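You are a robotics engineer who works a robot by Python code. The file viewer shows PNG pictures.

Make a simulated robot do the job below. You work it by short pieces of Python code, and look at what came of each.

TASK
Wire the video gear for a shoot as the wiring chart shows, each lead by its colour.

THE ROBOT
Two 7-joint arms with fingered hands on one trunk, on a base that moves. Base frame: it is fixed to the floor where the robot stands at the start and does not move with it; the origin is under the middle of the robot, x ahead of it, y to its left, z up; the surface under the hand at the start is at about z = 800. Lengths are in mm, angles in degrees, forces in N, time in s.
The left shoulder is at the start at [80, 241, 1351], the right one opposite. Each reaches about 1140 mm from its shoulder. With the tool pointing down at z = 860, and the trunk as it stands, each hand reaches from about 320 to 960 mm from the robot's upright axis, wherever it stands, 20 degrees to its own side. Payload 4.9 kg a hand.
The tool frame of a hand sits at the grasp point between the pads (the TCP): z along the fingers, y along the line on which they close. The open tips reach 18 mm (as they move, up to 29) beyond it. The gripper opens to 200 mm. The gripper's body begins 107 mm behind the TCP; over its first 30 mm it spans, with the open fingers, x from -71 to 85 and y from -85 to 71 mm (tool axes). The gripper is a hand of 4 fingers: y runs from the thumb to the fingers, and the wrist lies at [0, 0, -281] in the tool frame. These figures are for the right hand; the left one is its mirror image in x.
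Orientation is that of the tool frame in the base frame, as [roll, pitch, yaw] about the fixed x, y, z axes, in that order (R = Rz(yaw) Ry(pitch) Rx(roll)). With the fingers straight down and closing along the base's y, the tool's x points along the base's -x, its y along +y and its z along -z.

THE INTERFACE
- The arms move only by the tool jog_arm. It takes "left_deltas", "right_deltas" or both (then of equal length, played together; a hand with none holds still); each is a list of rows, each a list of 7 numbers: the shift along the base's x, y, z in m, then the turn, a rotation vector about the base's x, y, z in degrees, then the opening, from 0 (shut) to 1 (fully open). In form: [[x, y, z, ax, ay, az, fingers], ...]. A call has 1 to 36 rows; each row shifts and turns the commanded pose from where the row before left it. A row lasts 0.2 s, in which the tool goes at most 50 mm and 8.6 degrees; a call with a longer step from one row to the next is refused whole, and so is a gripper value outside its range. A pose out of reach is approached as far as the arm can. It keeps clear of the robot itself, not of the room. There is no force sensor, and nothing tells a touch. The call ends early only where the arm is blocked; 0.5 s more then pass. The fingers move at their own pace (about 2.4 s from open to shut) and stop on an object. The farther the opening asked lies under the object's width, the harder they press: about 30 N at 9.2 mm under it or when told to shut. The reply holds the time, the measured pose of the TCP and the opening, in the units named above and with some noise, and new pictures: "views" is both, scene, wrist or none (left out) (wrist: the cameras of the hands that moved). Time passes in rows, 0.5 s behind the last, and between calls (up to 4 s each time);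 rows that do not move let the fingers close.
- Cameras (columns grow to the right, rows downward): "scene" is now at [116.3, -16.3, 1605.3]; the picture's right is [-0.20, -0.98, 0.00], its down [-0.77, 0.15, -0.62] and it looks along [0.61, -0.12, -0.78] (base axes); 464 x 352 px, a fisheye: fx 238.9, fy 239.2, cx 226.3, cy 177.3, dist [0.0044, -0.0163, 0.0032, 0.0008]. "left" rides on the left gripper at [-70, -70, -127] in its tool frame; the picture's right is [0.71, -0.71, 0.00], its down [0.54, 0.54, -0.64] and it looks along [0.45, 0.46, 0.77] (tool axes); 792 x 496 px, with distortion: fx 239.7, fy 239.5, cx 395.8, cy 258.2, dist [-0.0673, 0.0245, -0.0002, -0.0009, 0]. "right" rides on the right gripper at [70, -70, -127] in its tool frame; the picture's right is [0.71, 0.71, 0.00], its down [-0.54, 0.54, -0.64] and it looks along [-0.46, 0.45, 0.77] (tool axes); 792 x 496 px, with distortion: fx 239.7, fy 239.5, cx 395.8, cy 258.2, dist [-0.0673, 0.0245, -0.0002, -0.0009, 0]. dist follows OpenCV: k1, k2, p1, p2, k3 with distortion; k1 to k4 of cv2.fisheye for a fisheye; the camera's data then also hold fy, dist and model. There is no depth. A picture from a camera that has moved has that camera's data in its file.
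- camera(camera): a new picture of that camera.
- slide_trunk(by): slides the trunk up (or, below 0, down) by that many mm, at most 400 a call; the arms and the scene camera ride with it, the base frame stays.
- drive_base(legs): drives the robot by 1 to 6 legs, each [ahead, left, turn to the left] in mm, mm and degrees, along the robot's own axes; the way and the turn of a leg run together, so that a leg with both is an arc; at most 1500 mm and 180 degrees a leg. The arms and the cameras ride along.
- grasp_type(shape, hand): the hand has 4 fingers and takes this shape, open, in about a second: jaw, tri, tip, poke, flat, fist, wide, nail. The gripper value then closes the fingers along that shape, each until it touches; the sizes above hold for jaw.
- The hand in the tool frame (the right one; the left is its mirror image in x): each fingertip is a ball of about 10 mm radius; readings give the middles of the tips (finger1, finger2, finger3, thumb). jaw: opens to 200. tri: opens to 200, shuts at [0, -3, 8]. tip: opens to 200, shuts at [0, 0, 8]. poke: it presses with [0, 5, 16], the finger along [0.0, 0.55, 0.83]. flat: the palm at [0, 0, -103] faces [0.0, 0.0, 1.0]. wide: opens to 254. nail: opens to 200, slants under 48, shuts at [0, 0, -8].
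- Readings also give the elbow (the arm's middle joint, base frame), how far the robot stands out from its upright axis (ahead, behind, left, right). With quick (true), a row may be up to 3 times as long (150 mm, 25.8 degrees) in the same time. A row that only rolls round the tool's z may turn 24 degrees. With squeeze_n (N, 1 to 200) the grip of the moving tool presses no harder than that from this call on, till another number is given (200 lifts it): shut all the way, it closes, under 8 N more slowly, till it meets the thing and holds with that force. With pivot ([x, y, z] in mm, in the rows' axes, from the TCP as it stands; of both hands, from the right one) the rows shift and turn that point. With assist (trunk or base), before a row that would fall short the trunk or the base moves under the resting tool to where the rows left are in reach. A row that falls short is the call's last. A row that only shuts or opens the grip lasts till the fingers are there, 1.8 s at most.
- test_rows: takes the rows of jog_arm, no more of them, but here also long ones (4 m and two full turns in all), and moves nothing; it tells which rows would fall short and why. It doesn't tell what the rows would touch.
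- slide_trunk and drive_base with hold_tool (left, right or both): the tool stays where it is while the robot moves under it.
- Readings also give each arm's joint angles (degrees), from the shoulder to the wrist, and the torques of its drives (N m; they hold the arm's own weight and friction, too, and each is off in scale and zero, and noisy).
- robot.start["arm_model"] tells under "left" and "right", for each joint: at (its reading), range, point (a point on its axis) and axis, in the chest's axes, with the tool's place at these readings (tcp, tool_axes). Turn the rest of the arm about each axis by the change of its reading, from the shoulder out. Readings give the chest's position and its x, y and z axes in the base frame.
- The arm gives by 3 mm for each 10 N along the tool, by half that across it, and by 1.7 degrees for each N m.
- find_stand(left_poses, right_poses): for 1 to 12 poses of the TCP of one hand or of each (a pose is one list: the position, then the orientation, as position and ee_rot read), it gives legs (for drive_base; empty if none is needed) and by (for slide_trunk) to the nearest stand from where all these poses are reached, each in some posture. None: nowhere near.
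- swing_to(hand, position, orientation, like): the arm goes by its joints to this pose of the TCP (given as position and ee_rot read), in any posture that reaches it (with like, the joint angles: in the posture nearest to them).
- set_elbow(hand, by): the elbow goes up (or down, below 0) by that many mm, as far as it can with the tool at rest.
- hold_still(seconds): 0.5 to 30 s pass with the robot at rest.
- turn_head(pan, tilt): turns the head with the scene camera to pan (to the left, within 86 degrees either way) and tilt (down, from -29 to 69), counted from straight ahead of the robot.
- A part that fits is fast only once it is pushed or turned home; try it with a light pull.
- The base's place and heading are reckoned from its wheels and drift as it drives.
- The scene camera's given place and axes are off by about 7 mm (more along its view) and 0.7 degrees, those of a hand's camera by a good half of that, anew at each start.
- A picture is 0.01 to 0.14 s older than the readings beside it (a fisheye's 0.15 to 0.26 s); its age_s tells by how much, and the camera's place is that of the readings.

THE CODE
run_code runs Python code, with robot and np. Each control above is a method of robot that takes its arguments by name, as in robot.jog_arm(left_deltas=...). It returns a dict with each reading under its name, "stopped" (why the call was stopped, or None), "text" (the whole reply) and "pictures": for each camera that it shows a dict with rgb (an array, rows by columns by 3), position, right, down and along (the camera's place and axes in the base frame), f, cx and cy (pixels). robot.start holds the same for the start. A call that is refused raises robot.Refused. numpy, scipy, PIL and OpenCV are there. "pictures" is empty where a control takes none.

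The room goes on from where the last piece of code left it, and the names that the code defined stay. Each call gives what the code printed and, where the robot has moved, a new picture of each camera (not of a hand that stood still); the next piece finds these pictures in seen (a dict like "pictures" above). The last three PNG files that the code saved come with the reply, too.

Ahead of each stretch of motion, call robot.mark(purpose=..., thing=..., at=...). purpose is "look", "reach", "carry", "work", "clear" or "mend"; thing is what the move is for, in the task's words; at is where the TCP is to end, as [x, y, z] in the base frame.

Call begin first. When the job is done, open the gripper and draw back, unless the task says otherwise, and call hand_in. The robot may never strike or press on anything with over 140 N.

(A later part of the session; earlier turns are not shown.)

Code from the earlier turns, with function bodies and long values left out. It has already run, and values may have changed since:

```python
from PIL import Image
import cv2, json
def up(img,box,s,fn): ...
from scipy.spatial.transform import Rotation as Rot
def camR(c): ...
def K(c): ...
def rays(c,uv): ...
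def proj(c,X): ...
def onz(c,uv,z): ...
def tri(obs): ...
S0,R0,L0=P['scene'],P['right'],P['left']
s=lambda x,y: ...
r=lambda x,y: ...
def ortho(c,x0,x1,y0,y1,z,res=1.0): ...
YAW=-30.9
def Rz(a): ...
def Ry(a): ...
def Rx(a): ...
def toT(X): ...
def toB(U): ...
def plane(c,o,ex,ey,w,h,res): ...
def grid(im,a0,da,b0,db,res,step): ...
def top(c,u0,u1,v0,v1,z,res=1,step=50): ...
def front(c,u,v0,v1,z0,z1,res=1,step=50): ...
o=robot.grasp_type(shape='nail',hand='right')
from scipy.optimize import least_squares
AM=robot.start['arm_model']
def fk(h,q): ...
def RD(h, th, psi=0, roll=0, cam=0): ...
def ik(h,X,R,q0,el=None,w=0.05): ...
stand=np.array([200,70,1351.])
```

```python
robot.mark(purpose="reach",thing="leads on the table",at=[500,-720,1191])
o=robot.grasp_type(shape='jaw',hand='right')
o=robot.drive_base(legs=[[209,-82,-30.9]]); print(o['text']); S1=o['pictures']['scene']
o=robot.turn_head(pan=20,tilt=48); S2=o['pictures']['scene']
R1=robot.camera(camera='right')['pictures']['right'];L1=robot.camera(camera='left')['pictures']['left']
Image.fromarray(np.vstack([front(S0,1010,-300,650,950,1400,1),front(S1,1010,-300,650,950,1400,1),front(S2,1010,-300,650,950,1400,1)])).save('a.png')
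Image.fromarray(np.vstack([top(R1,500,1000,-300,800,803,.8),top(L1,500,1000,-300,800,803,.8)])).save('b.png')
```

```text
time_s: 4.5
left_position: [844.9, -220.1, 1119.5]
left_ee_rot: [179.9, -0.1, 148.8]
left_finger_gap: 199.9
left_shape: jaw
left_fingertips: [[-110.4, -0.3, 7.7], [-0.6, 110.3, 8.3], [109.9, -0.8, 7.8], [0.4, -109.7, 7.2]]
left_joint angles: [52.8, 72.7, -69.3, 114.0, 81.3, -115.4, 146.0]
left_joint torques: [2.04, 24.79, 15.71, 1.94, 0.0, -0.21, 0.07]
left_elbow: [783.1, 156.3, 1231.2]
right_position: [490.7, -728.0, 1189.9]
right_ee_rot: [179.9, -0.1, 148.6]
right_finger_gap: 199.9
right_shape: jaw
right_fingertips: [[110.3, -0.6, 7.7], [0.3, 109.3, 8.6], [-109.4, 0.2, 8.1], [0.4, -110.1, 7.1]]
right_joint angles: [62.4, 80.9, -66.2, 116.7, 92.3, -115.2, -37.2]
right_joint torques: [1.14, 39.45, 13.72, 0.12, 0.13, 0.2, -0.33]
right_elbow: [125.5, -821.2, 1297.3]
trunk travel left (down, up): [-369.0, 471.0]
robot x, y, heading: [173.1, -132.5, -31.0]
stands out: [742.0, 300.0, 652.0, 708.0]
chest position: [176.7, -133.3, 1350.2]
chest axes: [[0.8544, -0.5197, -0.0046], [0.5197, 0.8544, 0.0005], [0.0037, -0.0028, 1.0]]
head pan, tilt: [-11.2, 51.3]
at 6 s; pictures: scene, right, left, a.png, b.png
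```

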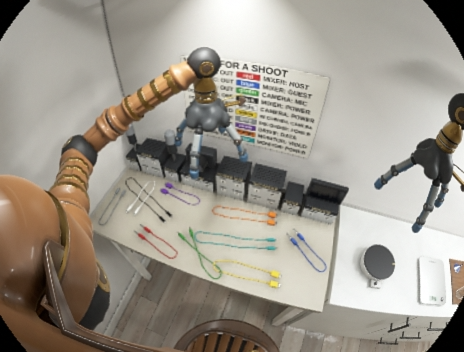

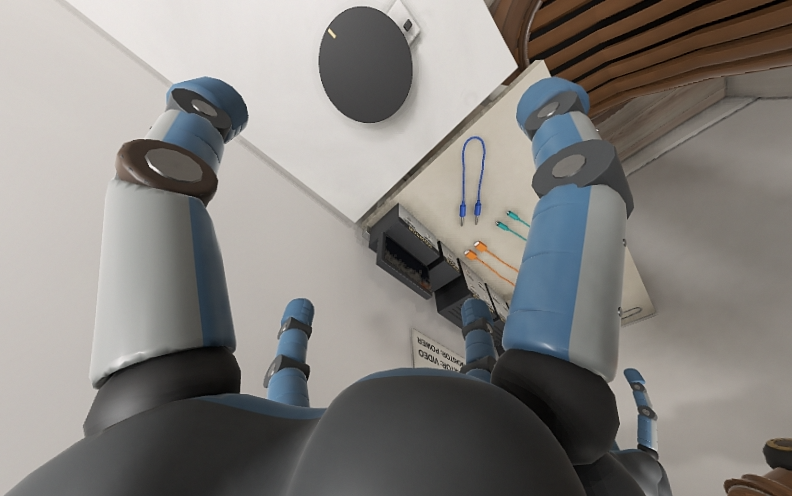

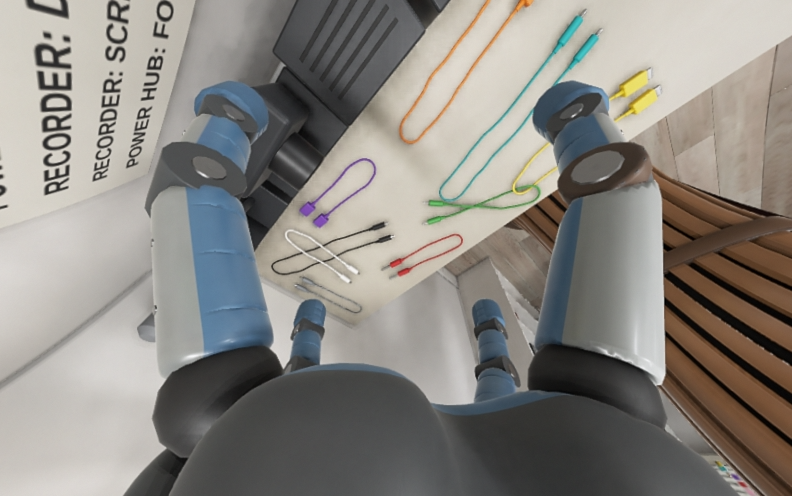

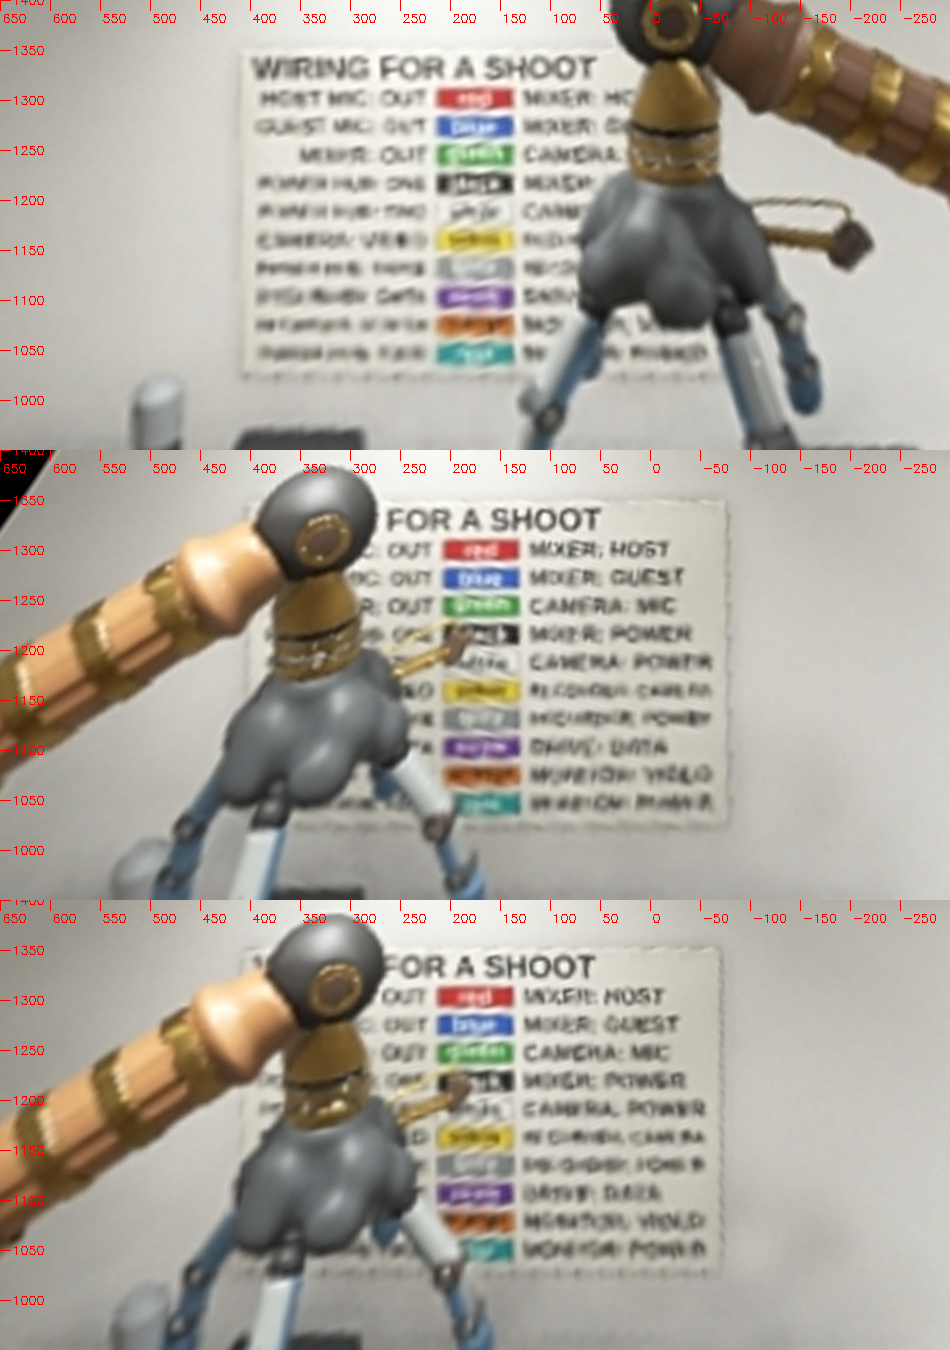

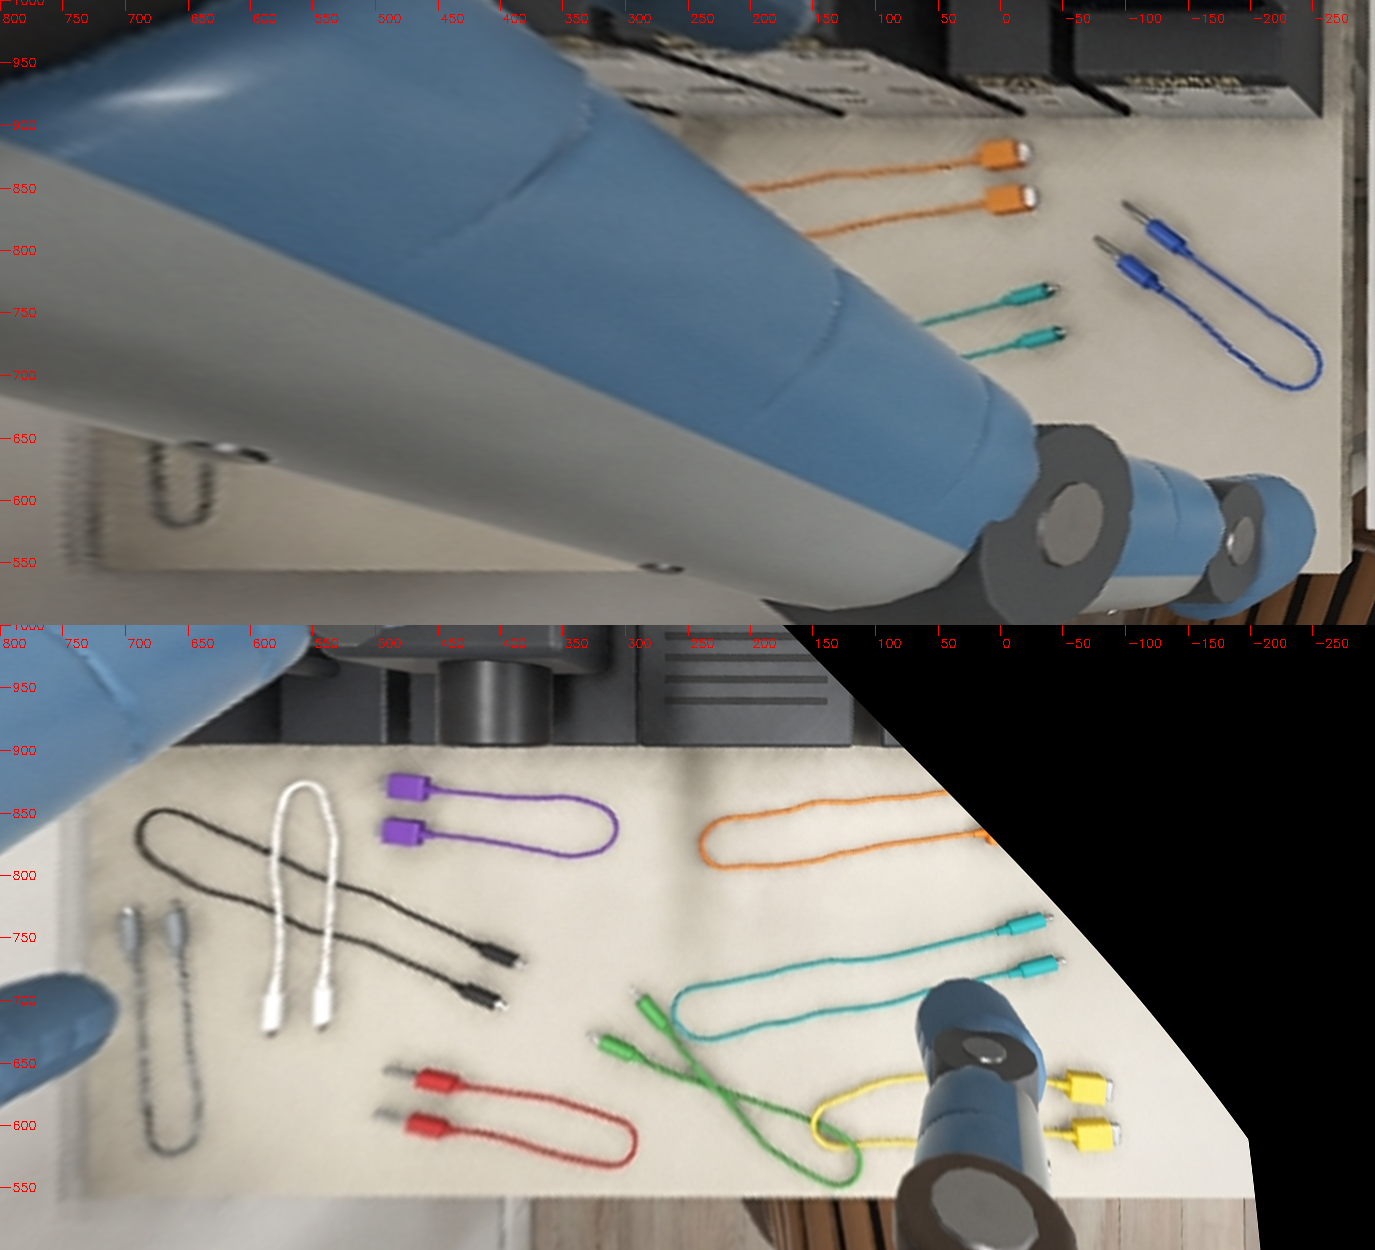

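```python
import time
t0=time.time();o_=robot.camera(camera='left');print(time.time()-t0,o_.keys())
ST=o
def chest(): return np.array(ST['chest position']),np.array(ST['chest axes']).T
def meas(h,o=None):
    o=o or ST
    return toT(o[h+'_position']),Rz(-YAW)@Rot.from_euler('xyz',o[h+'_ee_rot'],degrees=True).as_matrix()
def ikT(h,X,R,q0,el=None):
    c,A=chest(); q,e,p=ik(h,A.T@(toB(X)-c),A.T@Rz(YAW)@R,np.array(q0,float),None if el is None else el-c[2])
    return q,e,toT(p@A.T+c)
plugs={'redA':(635,440,80),'white':(700,543,180),'black':(708,423,-112),'grey':(753,660,3),'purp':(834,469,88),'green':(685,272,38),'teal':(725,-21,-78),'orange':(840,6,-85),'yellow':(630,-59,-90),'blue':(777,-117,48)}
for h in ('left','right'):
    for n,(u,v,a) in plugs.items():
        res=[]
        for j7 in (-120,100):
            q0=[40,76,-125,110,0,-60,j7]
            q,e,p=ikT(h,[u,v,815],RD(h,52,a),q0,el=1220);res.append((round(e),q,p[3]))
        res.sort(key=lambda t:t[0]);print(h,n,*res[0])
```

```text
0.5143942832946777 dict_keys(['stopped', 'text', 'taken', 'pictures'])
left redA 0 [  57.5   77.2 -141.6  125.    33.4 -111.1  -57. ] [ 550.3  563.4 1219.2]
left white 0 [  54.3   75.7 -121.9   57.8   99.9 -107.3  -39.2] [ 576.3  542.3 1218.3]
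left black 0 [  74.5   75.8 -121.2   73.6  -46.7   81.2 -171. ] [ 446.7  619.7 1219.5]
left grey 0 [ 107.    79.  -129.6  101.1    1.7   -7.5 -153.7] [ 202.1  642.5 1239.1]
left purp 0 [  48.5   75.9 -124.7   94.8   42.4 -102.7  -75. ] [ 606.5  513.6 1218.5]
left green 0 [  42.8   73.2 -147.   131.6    9.1 -111.4  -75.2] [ 619.7  482.6 1187.9]
left teal 0 [  47.9   79.5 -136.4  115.8    5.5   -6.1 -172. ] [ 610.2  518.2 1239.2]
left orange 0 [  46.7   76.  -125.    95.9  -44.    21.3 -126.1] [ 615.8  503.6 1218.7]
left yellow 0 [  42.8   79.9 -140.2  121.     0.    -6.5 -172. ] [ 634.3  491.3 1240.5]
left blue 0 [ -16.8   75.6 -121.8   82.6   57.7 -105.8  -66.3] [ 693.9   57.8 1217.8]
right redA 0 [ -16.8   75.5 -122.6   87.5    6.   -27.3 -137.4] [ 692.4 -110.1 1217. ]
right white 159 [ -46.8   69.4  -75.7   11.   -67.1   80.5 -169.5] [ 554.3   69.2 1202.6]
right black 164 [ -56.8   69.9  -58.    11.    50.9 -105.3  -48.5] [ 499.6  111.1 1217.1]
right grey 114 [ -69.1   64.7  -54.2   11.    -4.9  -53.7 -128.8] [ 411.5  134.2 1180.9]
right purp 0 [ -24.4   75.9 -125.9   46.    -0.1   14.9 -130.4] [ 669.4  -59.8 1217.6]
right green 0 [ -11.6   76.1 -128.8  106.4    6.7  -73.2 -108.3] [ 705.6 -149.3 1217.7]
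right teal 0 [ -11.3   75.6 -121.8   82.5   76.9 -109.4  -45.8] [ 705.5 -149.  1217.7]
right orange 0 [ -19.5   75.6 -122.8   52.8   81.1 -104.7  -63. ] [ 684.8  -91.2 1217.6]
right yellow 0 [  -8.    75.7 -124.    92.7   87.8 -107.6  -27.1] [ 711.5 -173.4 1217.6]
right blue 0 [  58.    76.8 -138.1  121.2  -16.   -27.7 -141.8] [ 540.3 -614.7 1218.5]
at 6 s; pictures: none, as the robot has not moved
```

```python
CMD={h:list(meas(h))+[1.0] for h in ('left','right')}
def rv(R): return np.degrees(cv2.Rodrigues(R)[0].ravel())
def RV(v): return cv2.Rodrigues(np.radians(np.array(v,float)))[0]
def samples(h,wps,start=None):
    # wps: (pos,R,opening,step_mm[,step_deg]); gives poses per row
    p,R,g=start or CMD[h];out=[]
    for w in wps:
        p1=np.array(w[0],float) if w[0] is not None else p;R1=w[1] if w[1] is not None else R;g1=w[2] if w[2] is not None else g
        st=w[3] if len(w)>3 else 45;sa=w[4] if len(w)>4 else 8.3
        d=rv(R1@R.T);n=int(max(1,np.ceil(np.linalg.norm(p1-p)/st-1e-6),np.ceil(np.linalg.norm(d)/sa-1e-6)))
        for i in range(1,n+1): out.append((p+(p1-p)*i/n,RV(d*i/n)@R,g1))
        p,R,g=p1,R1,g1
    return out
def torows(h,sm):
    p,R,g=CMD[h];rows=[]
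    for p1,R1,g1 in sm:
        rows.append([*(toB(p1-p)/1000).tolist(),*toB(rv(R1@R.T)).tolist(),float(g1)]);p,R=p1,R1
    return rows
def prep(left,right):
    sm={h:samples(h,w) for h,w in (('left',left),('right',right)) if w}
    n=max(len(x) for x in sm.values())
    for h in sm: sm[h]+= [sm[h][-1]]*(n-len(sm[h]))
    return sm,n
def report(hs=('left','right')):
    for h in hs:
        p,R=meas(h);print(h,'pos',p,'err',p-CMD[h][0],'rot',rv(R@CMD[h][1].T),'gap',ST[h+'_finger_gap'],'q',np.array(ST[h+'_joint angles']),'el',toT(ST[h+'_elbow']))
def go(left=None,right=None,quiet=False,**kw):
    global ST
    sm,n=prep(left,right)
    for a in range(0,n,36):
        part={h:x[a:a+36] for h,x in sm.items()}
        o=robot.jog_arm(**{h+'_deltas':torows(h,x) for h,x in part.items()},**kw);ST=o
        if o['stopped']:
            print('STOPPED',o['stopped'],o['text'][:600])
            for h in part: CMD[h]=list(meas(h))+[part[h][-1][2]]
            report(sm.keys());return False
        for h,x in part.items(): CMD[h]=list(x[-1])
    if not quiet: report(sm.keys())
    return True
def test(left=None,right=None):
    sm,n=prep(left,right);kw={}
    for h,x in sm.items():
        k=int(np.ceil(n/36));x=x[::-1][::k][::-1];kw[h+'_deltas']=torows(h,x)
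    o=robot.test_rows(**kw);print(n,'rows:',o['text'][:700]);return o
def sim(h,wps,every=3,el=None):
    q=np.array(ST[h+'_joint angles']);sm=samples(h,wps)
    for i,(p,R,g) in enumerate(sm):
        q,e,pts=ikT(h,p,R,q,el)
        if i%every==0 or i==len(sm)-1: print(i,p,q,round(e,1),'el',pts[3],'wr',pts[5])
def blend(h,a,b,n,g):
    # a,b: (pos,th,psi,roll,cam)
    return [(np.array(a[0])+(np.array(b[0])-np.array(a[0]))*t,RD(h,*[x+(y-x)*t for x,y in zip(a[1:],b[1:])]),g) for t in np.arange(1,n+1)/n]
print(rv(CMD['left'][1]@RD('left',0,0,0,45).T),rv(CMD['right'][1]@RD('right',0,0,0,135).T))
wl=blend('left',(CMD['left'][0],0,0,0,45),([770,500,960],55,0,0,360),42,.2)
wr=blend('right',(CMD['right'][0],0,0,0,135),([770,30,960],55,0,0,360),42,.2)
sim('left',wl,6,1230);sim('right',wr,6,1260)
o=test(wl,wr)
```

```text
[ 0.1  0.1 -0.3] [ 0.1  0.1 -0.5]
0 [ 836.2  251.6 1115.7] [  53.8   72.4  -70.   114.2   79.8 -114.1  137.7] 0.0 el [ 583.4  540.1 1228.6] wr [ 829.8  251.5 1396.3]
6 [ 826.5  287.9 1092.9] [  63.4   72.9  -75.7  121.8   74.5 -105.4   90.3] 0.0 el [ 526.6  583.  1228.8] wr [ 781.8  288.  1370. ]
12 [ 816.8  324.3 1070.1] [ 73.3  73.5 -82.  128.1  68.  -95.6  42.8] 0.0 el [ 461.5  616.9 1229.1] wr [ 734.7  324.4 1338.5]
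18 [ 807.1  360.6 1047.3] [ 83.2  74.2 -89.2 132.8  60.3 -84.5  -4.7] 0.0 el [ 390.5  639.5 1229.5] wr [ 689.1  360.7 1302. ]
24 [ 797.5  397.  1024.6] [ 92.9  75.  -97.  135.5  51.6 -72.1 -51.9] 0.0 el [ 318.   649.6 1229.8] wr [ 645.8  397.1 1260.7]
30 [ 787.8  433.3 1001.8] [ 101.7   75.8 -105.2  135.9   42.3  -58.4  -98.2] 0.0 el [ 250.4  647.9 1230.1] wr [ 605.2  433.4 1215. ]
36 [778.1 469.7 979. ] [ 107.    80.7 -115.1  133.8   29.   -41.3 -136.2] 0.2 el [ 206.2  648.4 1260.3] wr [ 568.3  469.5 1165.2]
41 [770. 500. 960.] [ 107.    86.9 -124.7  130.2    4.1  -28.6 -150.4] 0.4 el [ 200.9  654.  1302.8] wr [ 540.4  499.7 1120.9]
0 [ 794.2 -362.7 1184.5] [  61.5   79.4  -66.3  117.4   90.1 -115.   -31.6] 0.1 el [ 534.1 -637.  1284.6] wr [ 787.8 -362.7 1465.1]
6 [ 790.7 -305.2 1151.7] [  59.8   76.3  -69.7  126.5   81.8 -110.1    8.1] 0.0 el [ 543.7 -624.8 1258.4] wr [ 746.  -305.2 1428.8]
12 [ 787.1 -247.8 1118.8] [  57.5   76.9  -77.1  133.8   72.4 -103.    49.3] 0.0 el [ 558.7 -613.9 1258.3] wr [ 705.  -247.7 1387.2]
18 [ 783.6 -190.3 1086. ] [ 52.7  77.7 -85.7 138.9  59.9 -98.7  92. ] 0.0 el [ 588.1 -589.4 1258.2] wr [ 665.5 -190.2 1340.6]
24 [ 780.  -132.8 1053.1] [ 44.9  78.6 -95.4 141.1  45.7 -97.7 135.8] 0.0 el [ 629.2 -546.4 1258. ] wr [ 628.3 -132.7 1289.3]
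30 [ 776.5  -75.4 1020.2] [  36.5   71.4 -101.9  139.8   28.4 -104.   172. ] 0.3 el [ 653.4 -484.7 1199.7] wr [ 594.1  -75.4 1233.6]
36 [773.  -17.9 987.4] [  36.4   35.3  -97.1  135.1   -9.7 -108.9  172. ] 0.7 el [ 520.7 -383.7  982.7] wr [ 563.3  -18.  1174. ]
41 [770.  30. 960.] [  96.7    1.  -147.   128.8  -38.3  -86.9  172. ] 3.4 el [ 317.9 -240.   902.7] wr [ 542.4   29.7 1124.1]
42 rows: every row is in reach
left fingertips at the last pose, as now bent (base frame): [[1001.0, 75.0, 1020.0], [925.0, 121.0, 892.0], [845.0, -13.0, 892.0], [921.0, -59.0, 1020.0]]
right fingertips at the last pose, as now bent (base frame): [[679.0, -464.0, 1020.0], [603.0, -418.0, 893.0], [682.0, -284.0, 892.0], [759.0, -330.0, 1020.0]]
at 6 s; pictures: scene
```

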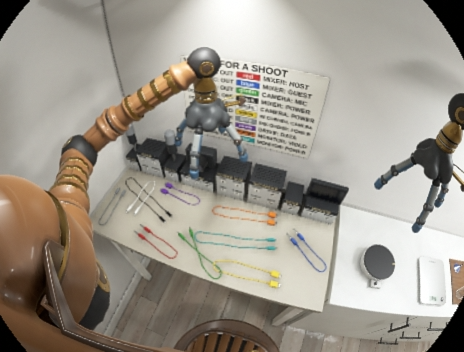

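```python
VIEWS=[]
def snap(h,n=3,keep=True):
    cs=[robot.camera(camera=h)['pictures'][h] for i in range(n)]
    c=dict(cs[0]);c['rgb']=np.clip(np.mean([x['rgb'] for x in cs],0)+.5,0,255).astype(np.uint8)
    for k in ('position','right','down','along'): c[k]=np.mean([x[k] for x in cs],0)
    U,_,Vt=np.linalg.svd(camR(c));R=U@Vt;c['right'],c['down'],c['along']=R.T
    c['raw']=(c['position'].copy(),R.copy());c['h']=h;c['sd']=np.std([x['position'] for x in cs],0)
    if h!='scene': c['tips']=np.array(ST[h+'_fingertips']);c['tcp']=meas(h)
    if keep: VIEWS.append(c)
    return c
wl=blend('left',(CMD['left'][0],0,0,0,45),([790,450,930],55,0,0,360),40,.2)
wr=blend('right',(CMD['right'][0],0,0,0,135),([790,0,930],55,0,0,0),40,.2)
o=test(wl,wr)
robot.mark(purpose="reach",thing="red lead and the socket panels",at=toB([790,450,930]).tolist())
A1=[]
go(wl[:26],wr[:26]);La=snap('left');Ra=snap('right')
go(wl[26:],wr[26:]);Lb=snap('left');Rb=snap('right');print(Lb['sd'],ST['left_fingertips'],ST['right_fingertips'],ST['chest position'])
Image.fromarray(np.vstack([La['rgb'],Ra['rgb']])).save('a.png')
```

```text
40 rows: every row is in reach
left fingertips at the last pose, as now bent (base frame): [[992.0, 21.0, 990.0], [915.0, 67.0, 862.0], [835.0, -67.0, 862.0], [912.0, -113.0, 989.0]]
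right fingertips at the last pose, as now bent (base frame): [[682.0, -499.0, 991.0], [607.0, -453.0, 864.0], [686.0, -319.0, 863.0], [762.0, -365.0, 991.0]]
left pos [804.7 378.4 997.1] err [-2.  -0.1  0.8] rot [ 0.2 -0.1 -0.3] gap 40.5 q [  85.1   96.1 -114.4  136.5   39.2  -51.7  -43. ] el [ 374.1  658.5 1385.8]
right pos [ 795.7 -130.5 1022.6] err [ 4.  -0.2  1.6] rot [-0.  -0.1  0.1] gap 38.9 q [  42.9   86.3 -106.2  139.9   39.5  -88.6  -76.9] el [ 644.9 -541.8 1315. ]
left pos [788.6 449.1 931.5] err [-1.4 -0.9  1.5] rot [-0.1 -0.   0.1] gap 40.5 q [  85.8   99.2 -140.9  131.3  -24.1  -42.3 -106.9] el [ 358.8  662.9 1390. ]
right pos [791.2   0.7 931.9] err [1.2 0.7 1.9] rot [ 0.  -0.1  0.1] gap 38.9 q [  10.1   86.7 -128.9  128.    18.4  -99.5  -91.9] el [ 734.8 -314.  1302. ]
[0. 0. 0.] [[-29.7, 0.1, 7.7], [0.0, 29.6, 7.6], [30.2, -0.7, 7.9], [0.3, -28.7, 7.7]] [[28.8, -0.3, 7.9], [-0.2, 29.3, 8.9], [-28.5, 0.2, 8.2], [-0.3, -30.8, 8.7]] [178.2, -129.2, 1352.1]
at 16 s; pictures: scene, right, left, a.png
```

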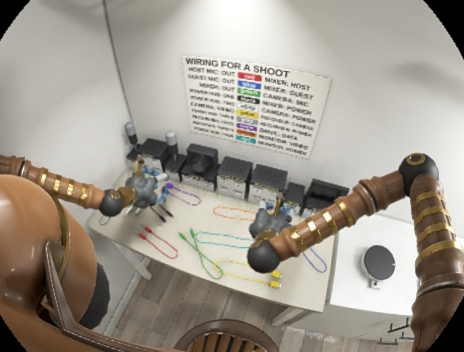

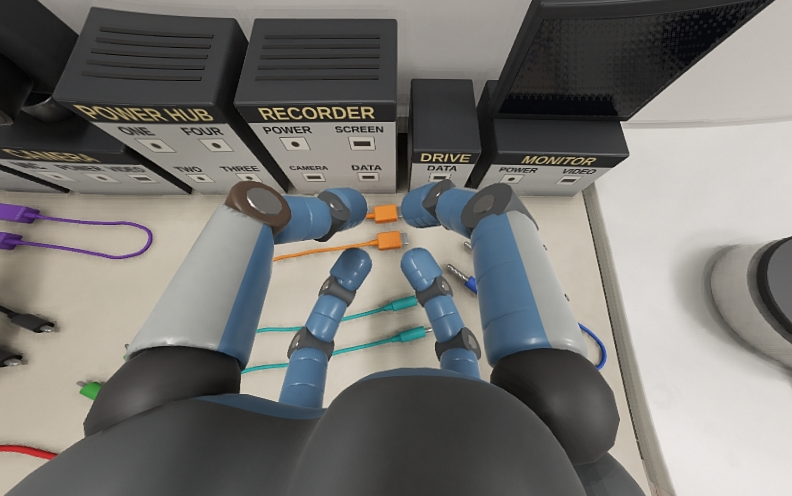

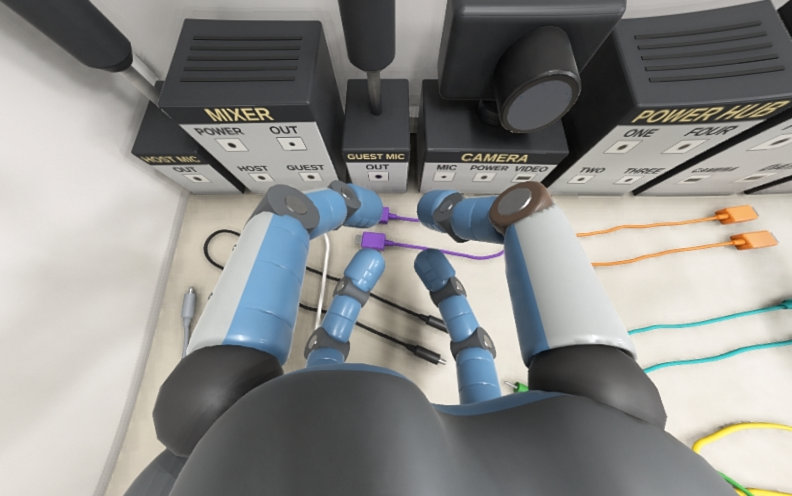

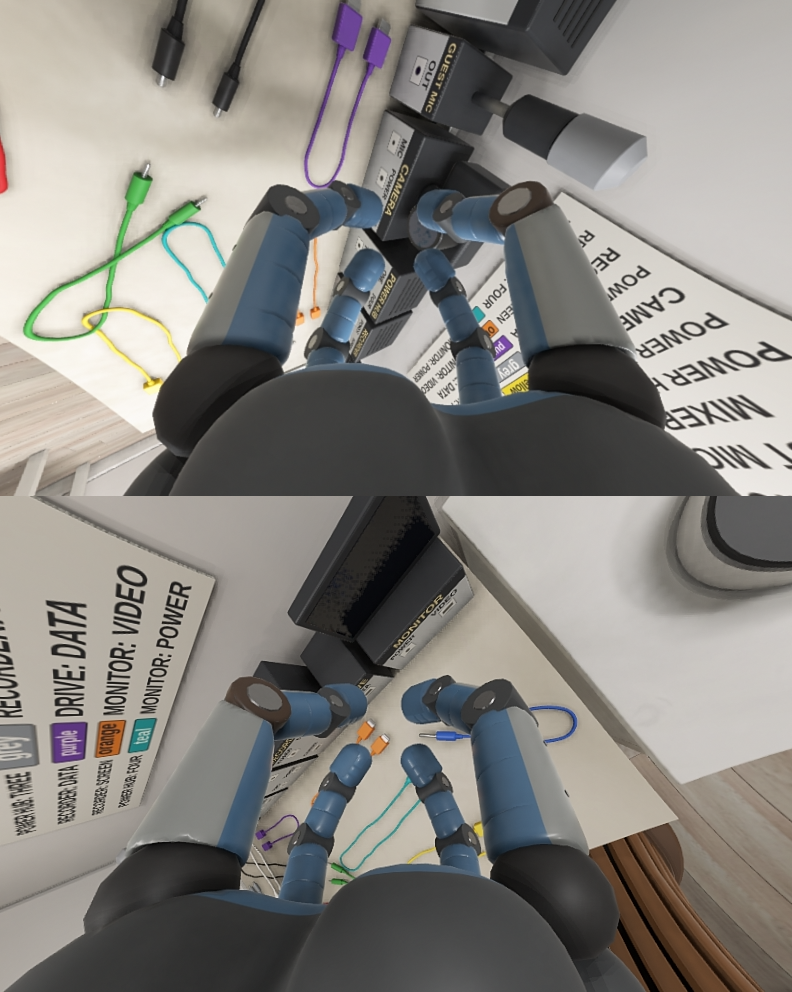

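```python
def toolcam(c):
    p,R=c['tcp'];d=dict(c);d['position']=R.T@(toT(c['position'])-p)
    for k in ('right','down','along'): d[k]=R.T@toT(c[k])
    return d
tc=toolcam(Rb);print(tc['position'],tc['along']*1000,tc['right']*1000)
def onplane(c,uv,n,d0):
    d=rays(c,uv);n=np.array(n,float);t=(d0-c['position']@n)/(d@n);return c['position']+d*t[:,None]
print('tips px',proj(tc,Rb['tips']))
print('rear R',onplane(tc,[(420,265),(432,288),(457,342),(462,372)],[1,0,0],0))
print('rear L',onplane(tc,[(352,265),(338,288),(312,342),(302,400)],[0,1,0],0))
print('front L',onplane(tc,[(347,207),(325,215),(257,215),(200,340),(165,390)],[1,0,0],0))
print('front R',onplane(tc,[(420,205),(443,205),(497,212),(540,340),(555,390)],[0,1,0],0))
a=robot.camera(camera='right');b=robot.camera(camera='right');print(a['text'][:600],np.abs(a['pictures']['right']['rgb'].astype(int)-b['pictures']['right']['rgb']).mean())
S3=snap('scene',4,False)
Image.fromarray(np.hstack([front(S3,1003,-100,430,1000,1370,.7),front(La,1003,-100,430,1000,1370,.7)])).save('a.png')
Image.fromarray(np.vstack([front(Lb,906,150,750,790,960,.4),front(Rb,906,-280,320,790,960,.4)])).save('b.png')
up(Rb['rgb'],(200,150,580,420),4,'c.png')
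```

```text
[  68.6  -66.8 -127.7] [-455.2  454.9  765.4] [706.1 708.1  -0.9]
tips px [[425.3 211.6]
 [421.6 260. ]
 [367.3 260.1]
 [359.2 209.7]]
rear R [[  0.   26.3   0.7]
 [  0.   37.1 -14.7]
 [  0.   55.7 -48.4]
 [  0.   54.4 -67.7]]
rear L [[-49.    0.   18.9]
 [-63.5   0.    2.7]
 [-83.    0.  -37. ]
 [-74.5   0.  -77.7]]
front L [[   0.   -39.2    0.7]
 [   0.   -49.1  -20.8]
 [   0.   -72.4  -49.1]
 [   0.   -64.3  -98.1]
 [   0.   -64.3 -109.3]]
front R [[  25.5    0.    21.7]
 [  41.3    0.     0.3]
 [  63.9    0.   -36.5]
 [  55.8    0.   -94.5]
 [  53.9    0.  -106.6]]
taken 0.9103187452481807
at 16 s; pictures: a.png, b.png, c.png
```

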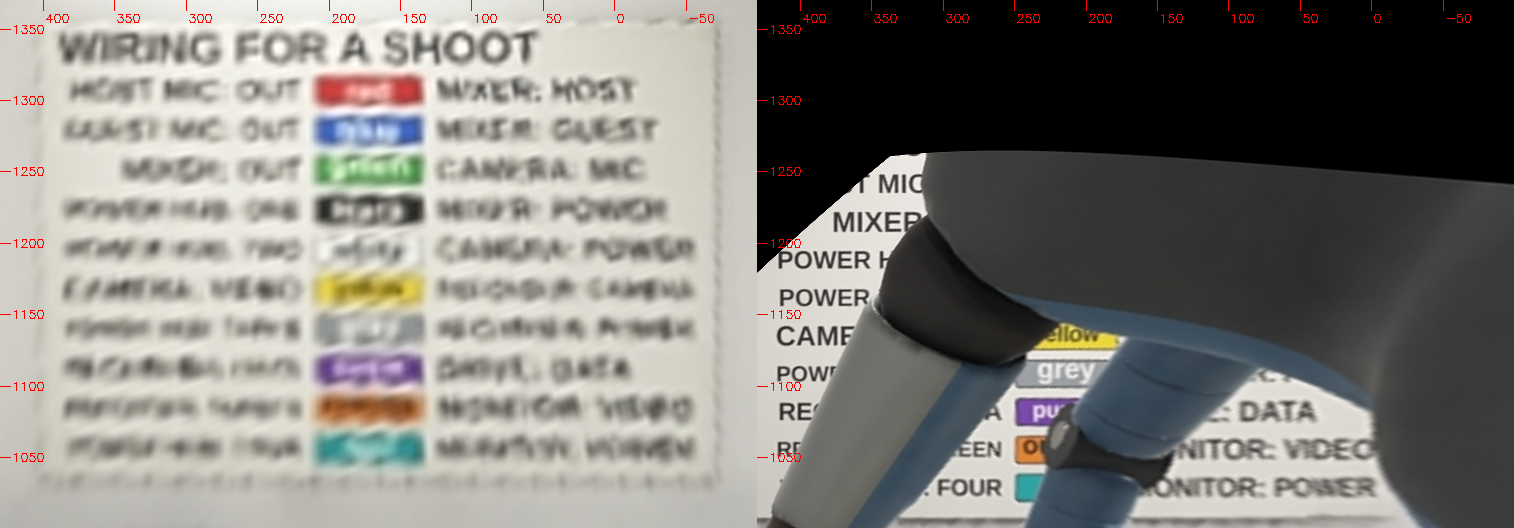

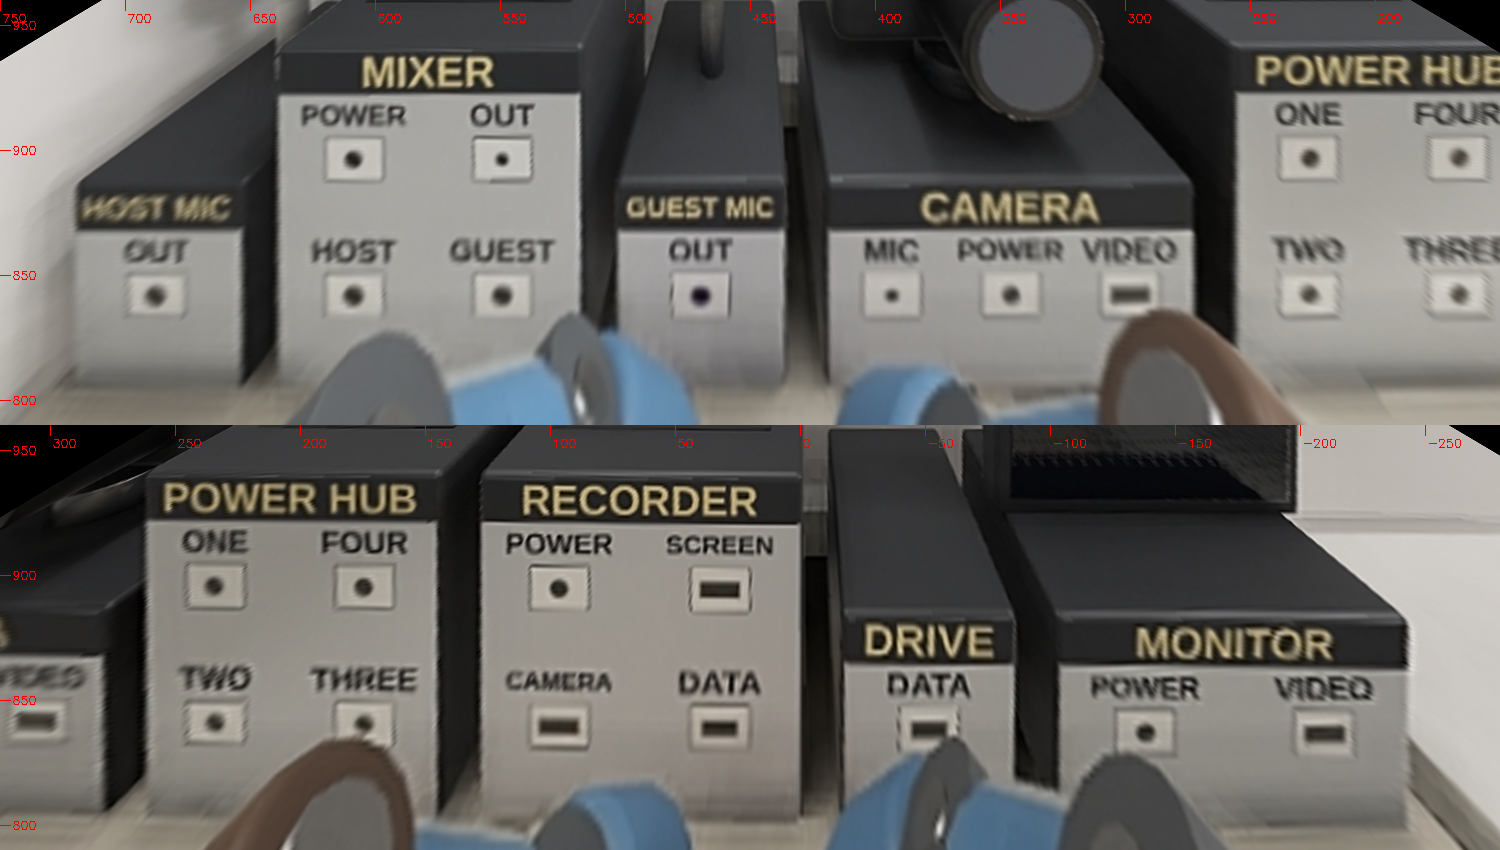

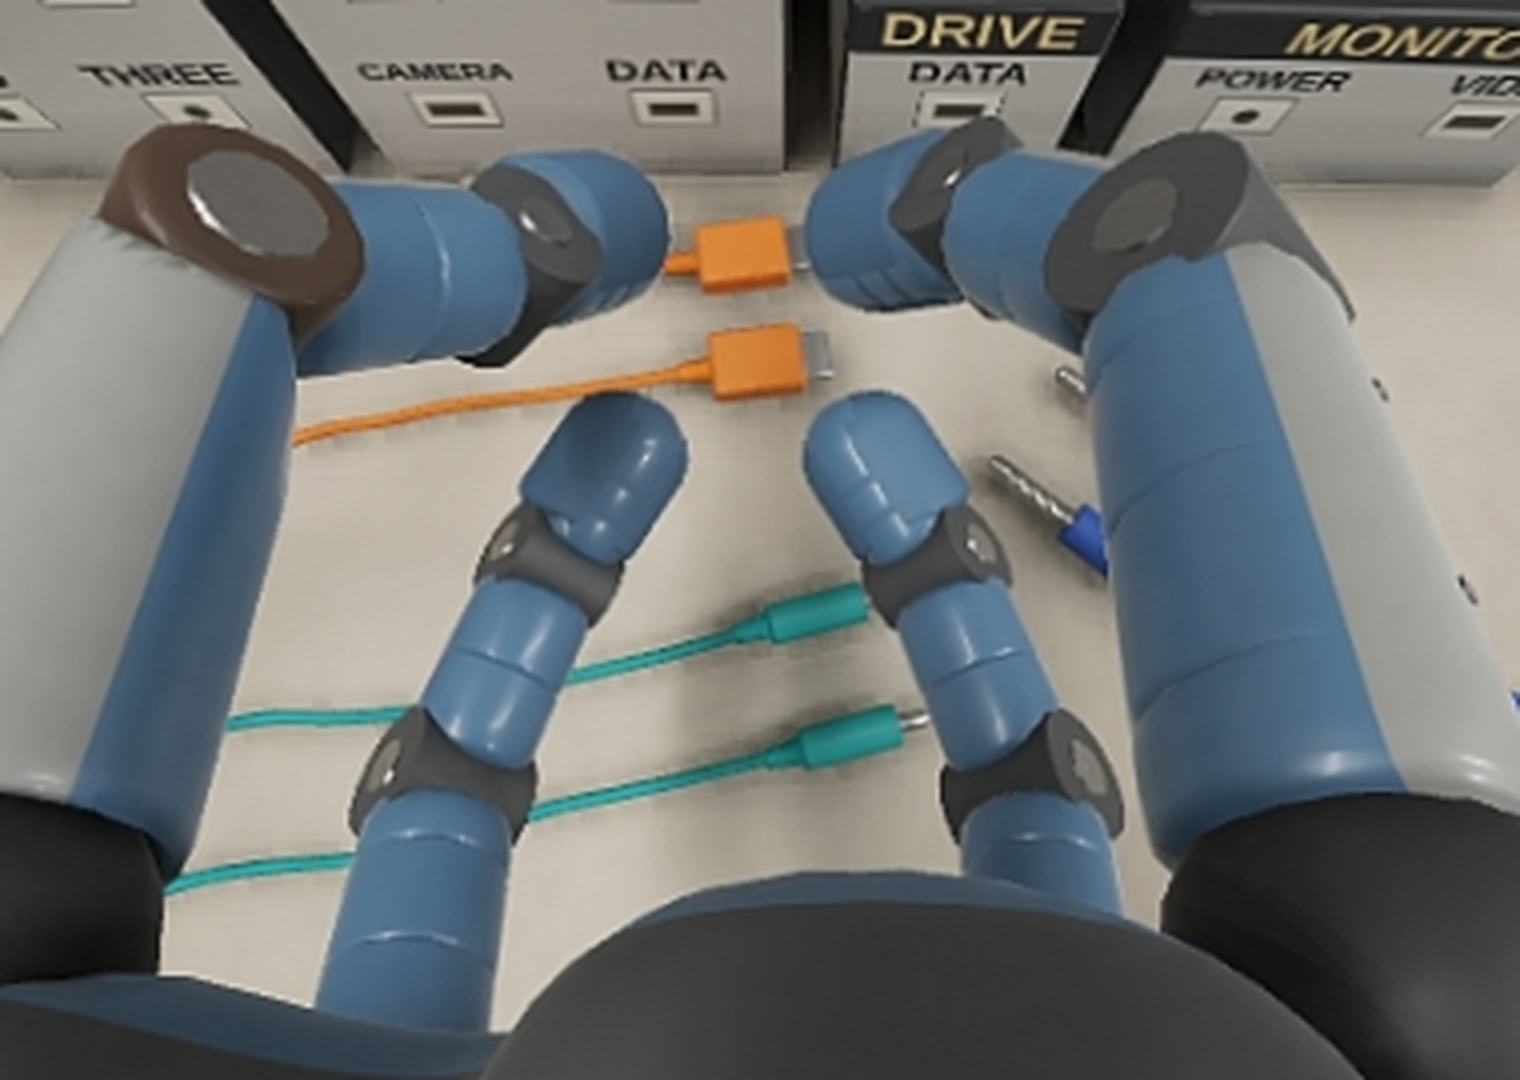

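```python
MP={'right':np.array([70,-70,-127.]),'left':np.array([-70,-70,-127.])}
def mountR(h):
    s_=1 if h=='right' else -1;a=np.radians(40)
    al=np.array([-s_*np.sin(a)/2**.5,np.sin(a)/2**.5,np.cos(a)]);ri=np.array([1,s_,0])/2**.5
    return np.stack([ri,np.cross(al,ri),al],1)
def tcp_of(c,h=None):
    h=h or c['h'];p,Rc=c.get('raw',(c['position'],camR(c)))
    R=Rz(-YAW)@Rc@mountR(h).T; return toT(p)-R@MP[h],R
np.set_printoptions(precision=2)
for c in (La,Ra,Lb,Rb):
    p,R=tcp_of(c);print(c['h'],p,c['tcp'][0],rv(R@c['tcp'][1].T))
for h,c in (('left',L0),('right',R0)):
    p,R=tcp_of(c,h);m=meas(h,robot.start);print(h,m[1].T@(p-m[0]),rv(R@m[1].T))
for i in range(2):
    ST=robot.hold_still(seconds=0.5);report()
    for h in ('left','right'):
        c=snap(h,1,False);p,R=tcp_of(c);print('   cam',p,rv(R@CMD[h][1].T))
```

```text
left [805.77 377.78 996.83] [804.72 378.36 997.1 ] [-0.01 -0.04 -0.01]
right [ 795.43 -128.62 1019.1 ] [ 795.66 -130.52 1022.6 ] [ 0.08 -0.08  0.02]
left [788.69 449.39 931.23] [788.59 449.12 931.5 ] [-0.02 -0.05 -0.04]
right [788.67  -0.55 929.59] [791.23   0.73 931.9 ] [ 0.04  0.06 -0.09]
left [-0.14  0.52 -0.3 ] [ 0.05 -0.03  0.03]
right [-0.48  0.76  1.47] [-0.01 -0.13  0.02]
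left pos [788.71 449.31 931.3 ] err [-1.29 -0.69  1.3 ] rot [-0.13 -0.04  0.17] gap 40.5 q [  85.8   99.2 -140.9  131.3  -24.1  -42.3 -106.9] el [ 358.83  662.85 1390.  ]
right pos [791.35   0.92 931.9 ] err [1.35 0.92 1.9 ] rot [-0.04 -0.14  0.13] gap 38.9 q [  10.1   86.7 -128.9  127.9   18.4  -99.5  -91.9] el [ 735.38 -312.74 1299.9 ]
   cam [788.8  449.56 931.03] [-0.17 -0.08  0.04]
   cam [788.85  -0.36 929.58] [ 0.07 -0.02  0.03]
left pos [788.71 449.31 931.3 ] err [-1.29 -0.69  1.3 ] rot [-0.13 -0.04  0.17] gap 40.5 q [  85.8   99.2 -140.9  131.3  -24.1  -42.3 -106.9] el [ 358.83  662.85 1390.  ]
right pos [791.35   0.92 931.9 ] err [1.35 0.92 1.9 ] rot [-0.04 -0.14  0.13] gap 38.9 q [  10.1   86.7 -128.9  127.9   18.4  -99.5  -91.9] el [ 735.38 -312.74 1299.9 ]
   cam [788.8  449.55 931.03] [-0.17 -0.08  0.03]
   cam [788.84  -0.36 929.58] [ 0.07 -0.02  0.03]
at 17 s; pictures: scene
```

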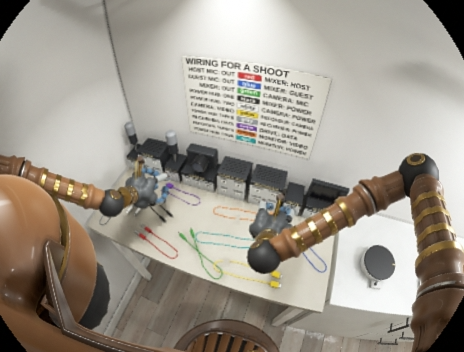

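```python
SK={'hmic':(688,842),'mHOST':(609,842),'mGUEST':(549,842),'mPOWER':(609,896),'mOUT':(549,896),'gmic':(470,842),'cMIC':(393,842),'cPOWER':(346,842),'cVIDEO':(300,842),
'ONE':(230,896),'FOUR':(170,896),'TWO':(230,842),'THREE':(170,842),'rPOWER':(96,895),'rSCREEN':(32,895),'rCAMERA':(96,840),'rDATA':(32,840),'drive':(-52,839),'moPOWER':(-138,838),'moVIDEO':(-210,837)}
SK={k:np.array([906.,v,z]) for k,(v,z) in SK.items()}
def projT(c,X): return proj(c,toB(X))
def raysT(c,uv): return toT(c['position']),toT(rays(c,uv))
def patch(c,X,w=40,h=36,res=.2): return plane(c,toB(np.array(X)+[0,w/2,h/2]),toB([0,-1,0]),[0,0,-1],w,h,res)
def hole(c,X,w=40,h=36,res=.2,rad=8):
    p=patch(c,X,w,h,res);g=p.astype(float).mean(2)
    gs=cv2.GaussianBlur(g,(0,0),1.3/res)-cv2.GaussianBlur(g,(0,0),5/res)
    I,J=np.meshgrid(np.arange(g.shape[1]),np.arange(g.shape[0]))
    d=np.hypot(I*res-w/2,J*res-h/2);j,i=np.unravel_index(np.argmin(np.where(d<rad,gs,1e9)),g.shape)
    m=(abs(I-i)*res<11)&(abs(J-j)*res<7);hi=np.percentile(g[m],70);lo=g[j-2:j+3,i-2:i+3].mean()
    n,lab=cv2.connectedComponents((g<(hi+lo)/2).astype(np.uint8));b=lab==lab[j,i]
    if lab[j,i]==0 or not 5<b.sum()*res**2<130: return None,p
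    ci,cj=I[b].mean(),J[b].mean();p=p.copy();cv2.drawMarker(p,(int(round(ci)),int(round(cj))),(255,0,0),cv2.MARKER_CROSS,14)
    return np.array(X)+[0,w/2-ci*res,h/2-cj*res],p
def sheet(ims,n=10):
    ims=list(ims)+[ims[0]*0]*(-len(ims)%n);return np.vstack([np.hstack(ims[i:i+n]) for i in range(0,len(ims),n)])
def scan(vi,names=None,rad=8):
    out=[];ims=[]
    for i in vi:
        c=VIEWS[i]
        for k,X in SK.items():
            if names and k not in names: continue
            uv=projT(c,X)[0]
            if not(8<uv[0]<784 and 8<uv[1]<488): continue
            Y,p=hole(c,X,rad=rad)
            if Y is None: continue
            cv2.putText(p,f'{len(out)}:{i} {k}',(2,14),0,.55,(255,0,0),2);ims.append(p);out.append((i,k,projT(c,Y)[0]))
    if ims: Image.fromarray(sheet(ims,8)).save('a.png')
    return out
cand=scan(range(4))
```

```text
at 17 s; pictures: a.png
```

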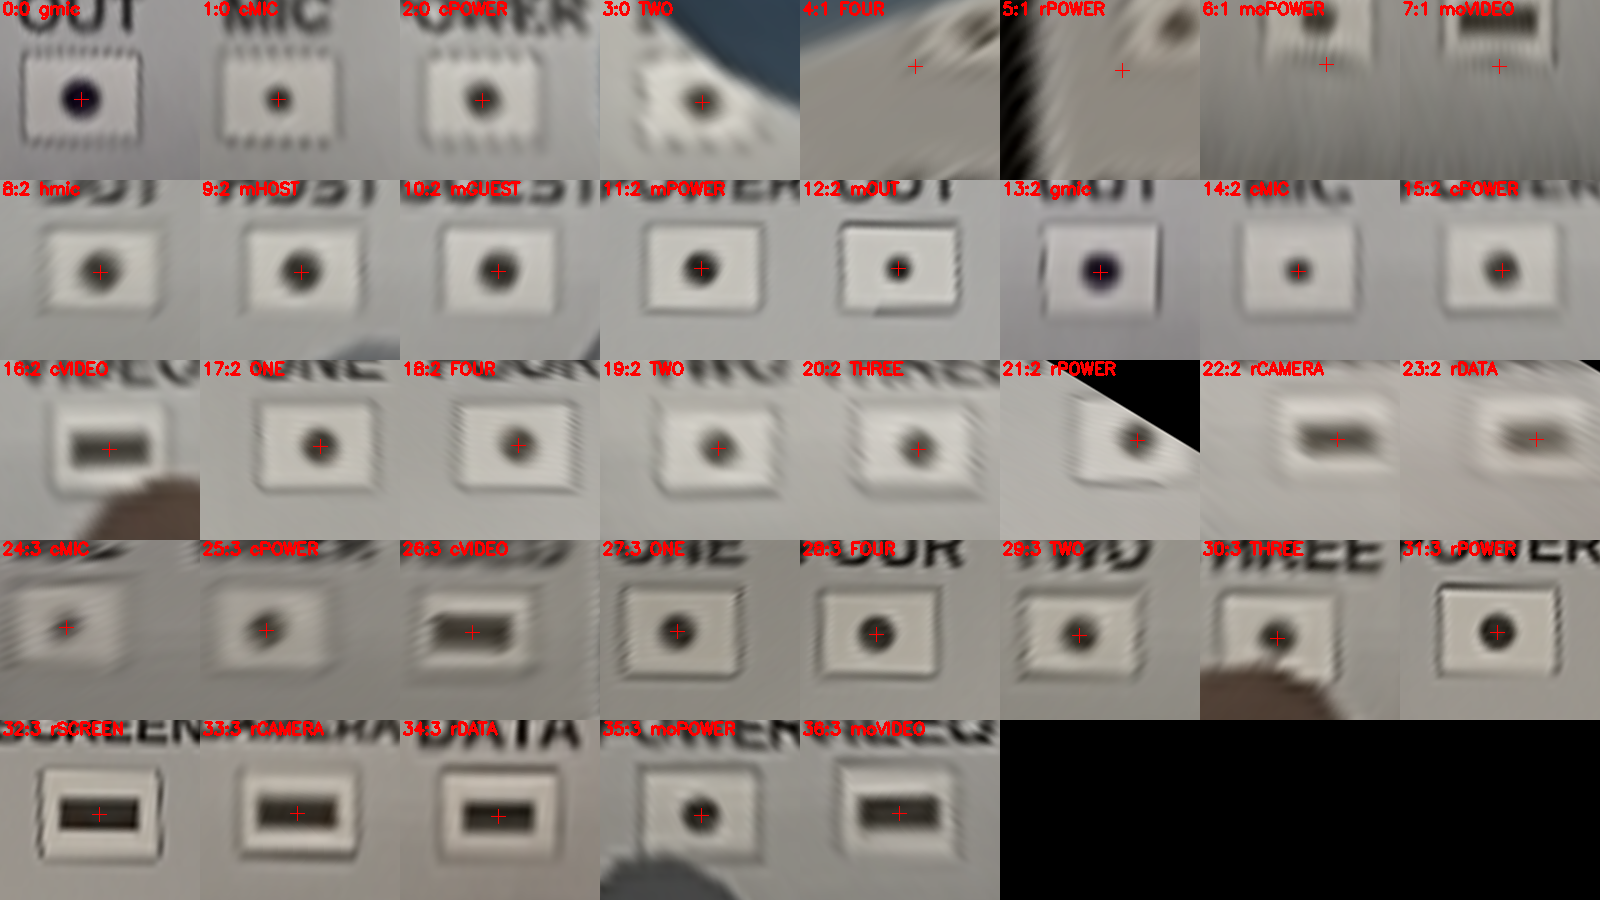

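```python
OBS=[cand[i] for i in range(len(cand)) if i not in (3,4,5,6,7,21)]
for k in ('moPOWER','moVIDEO'):
    Y,p=hole(VIEWS[1],SK[k]+[0,0,14]);OBS.append((1,k,projT(VIEWS[1],Y)[0]))
Y,p=hole(VIEWS[3],SK['drive']);print(Y)
def crop(c,x0,y0,x1,y1,s=8,pts=None,polys=None,ticks=10):
    M=np.array([[s,0,(-x0+.5)*s-.5],[0,s,(-y0+.5)*s-.5]],float)
    im=cv2.warpAffine(c['rgb'],M,((x1-x0)*s,(y1-y0)*s),flags=cv2.INTER_CUBIC)
    f=lambda p:np.round((np.array(p,float).reshape(-1,2)@M[:,:2].T+M[:,2])*16).astype(np.int32)
    for x in range(-(-x0//ticks)*ticks,x1,ticks):
        a=f([x,y0])[0]//16;cv2.line(im,(int(a[0]),0),(int(a[0]),8),(255,0,0),1);cv2.putText(im,str(x),(int(a[0])-12,20),0,.4,(255,0,0),1)
    for y in range(-(-y0//ticks)*ticks,y1,ticks):
        a=f([x0,y])[0]//16;cv2.line(im,(0,int(a[1])),(8,int(a[1])),(255,0,0),1);cv2.putText(im,str(y),(10,int(a[1])+4),0,.4,(255,0,0),1)
    for p in (pts if pts is not None else []):
        if np.all(np.isfinite(p)): cv2.circle(im,tuple(int(t) for t in f(p)[0]),32,(255,0,255),-1,cv2.LINE_AA,4)
    for p in (polys or []):
        if np.all(np.isfinite(p)): cv2.polylines(im,[f(p)],True,(255,255,0),1,cv2.LINE_AA,4)
    return im
Image.fromarray(np.hstack([crop(Lb,330,180,470,300,6),crop(Rb,320,180,460,300,6)])).save('a.png')
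```

```text
None
at 17 s; pictures: a.png
```

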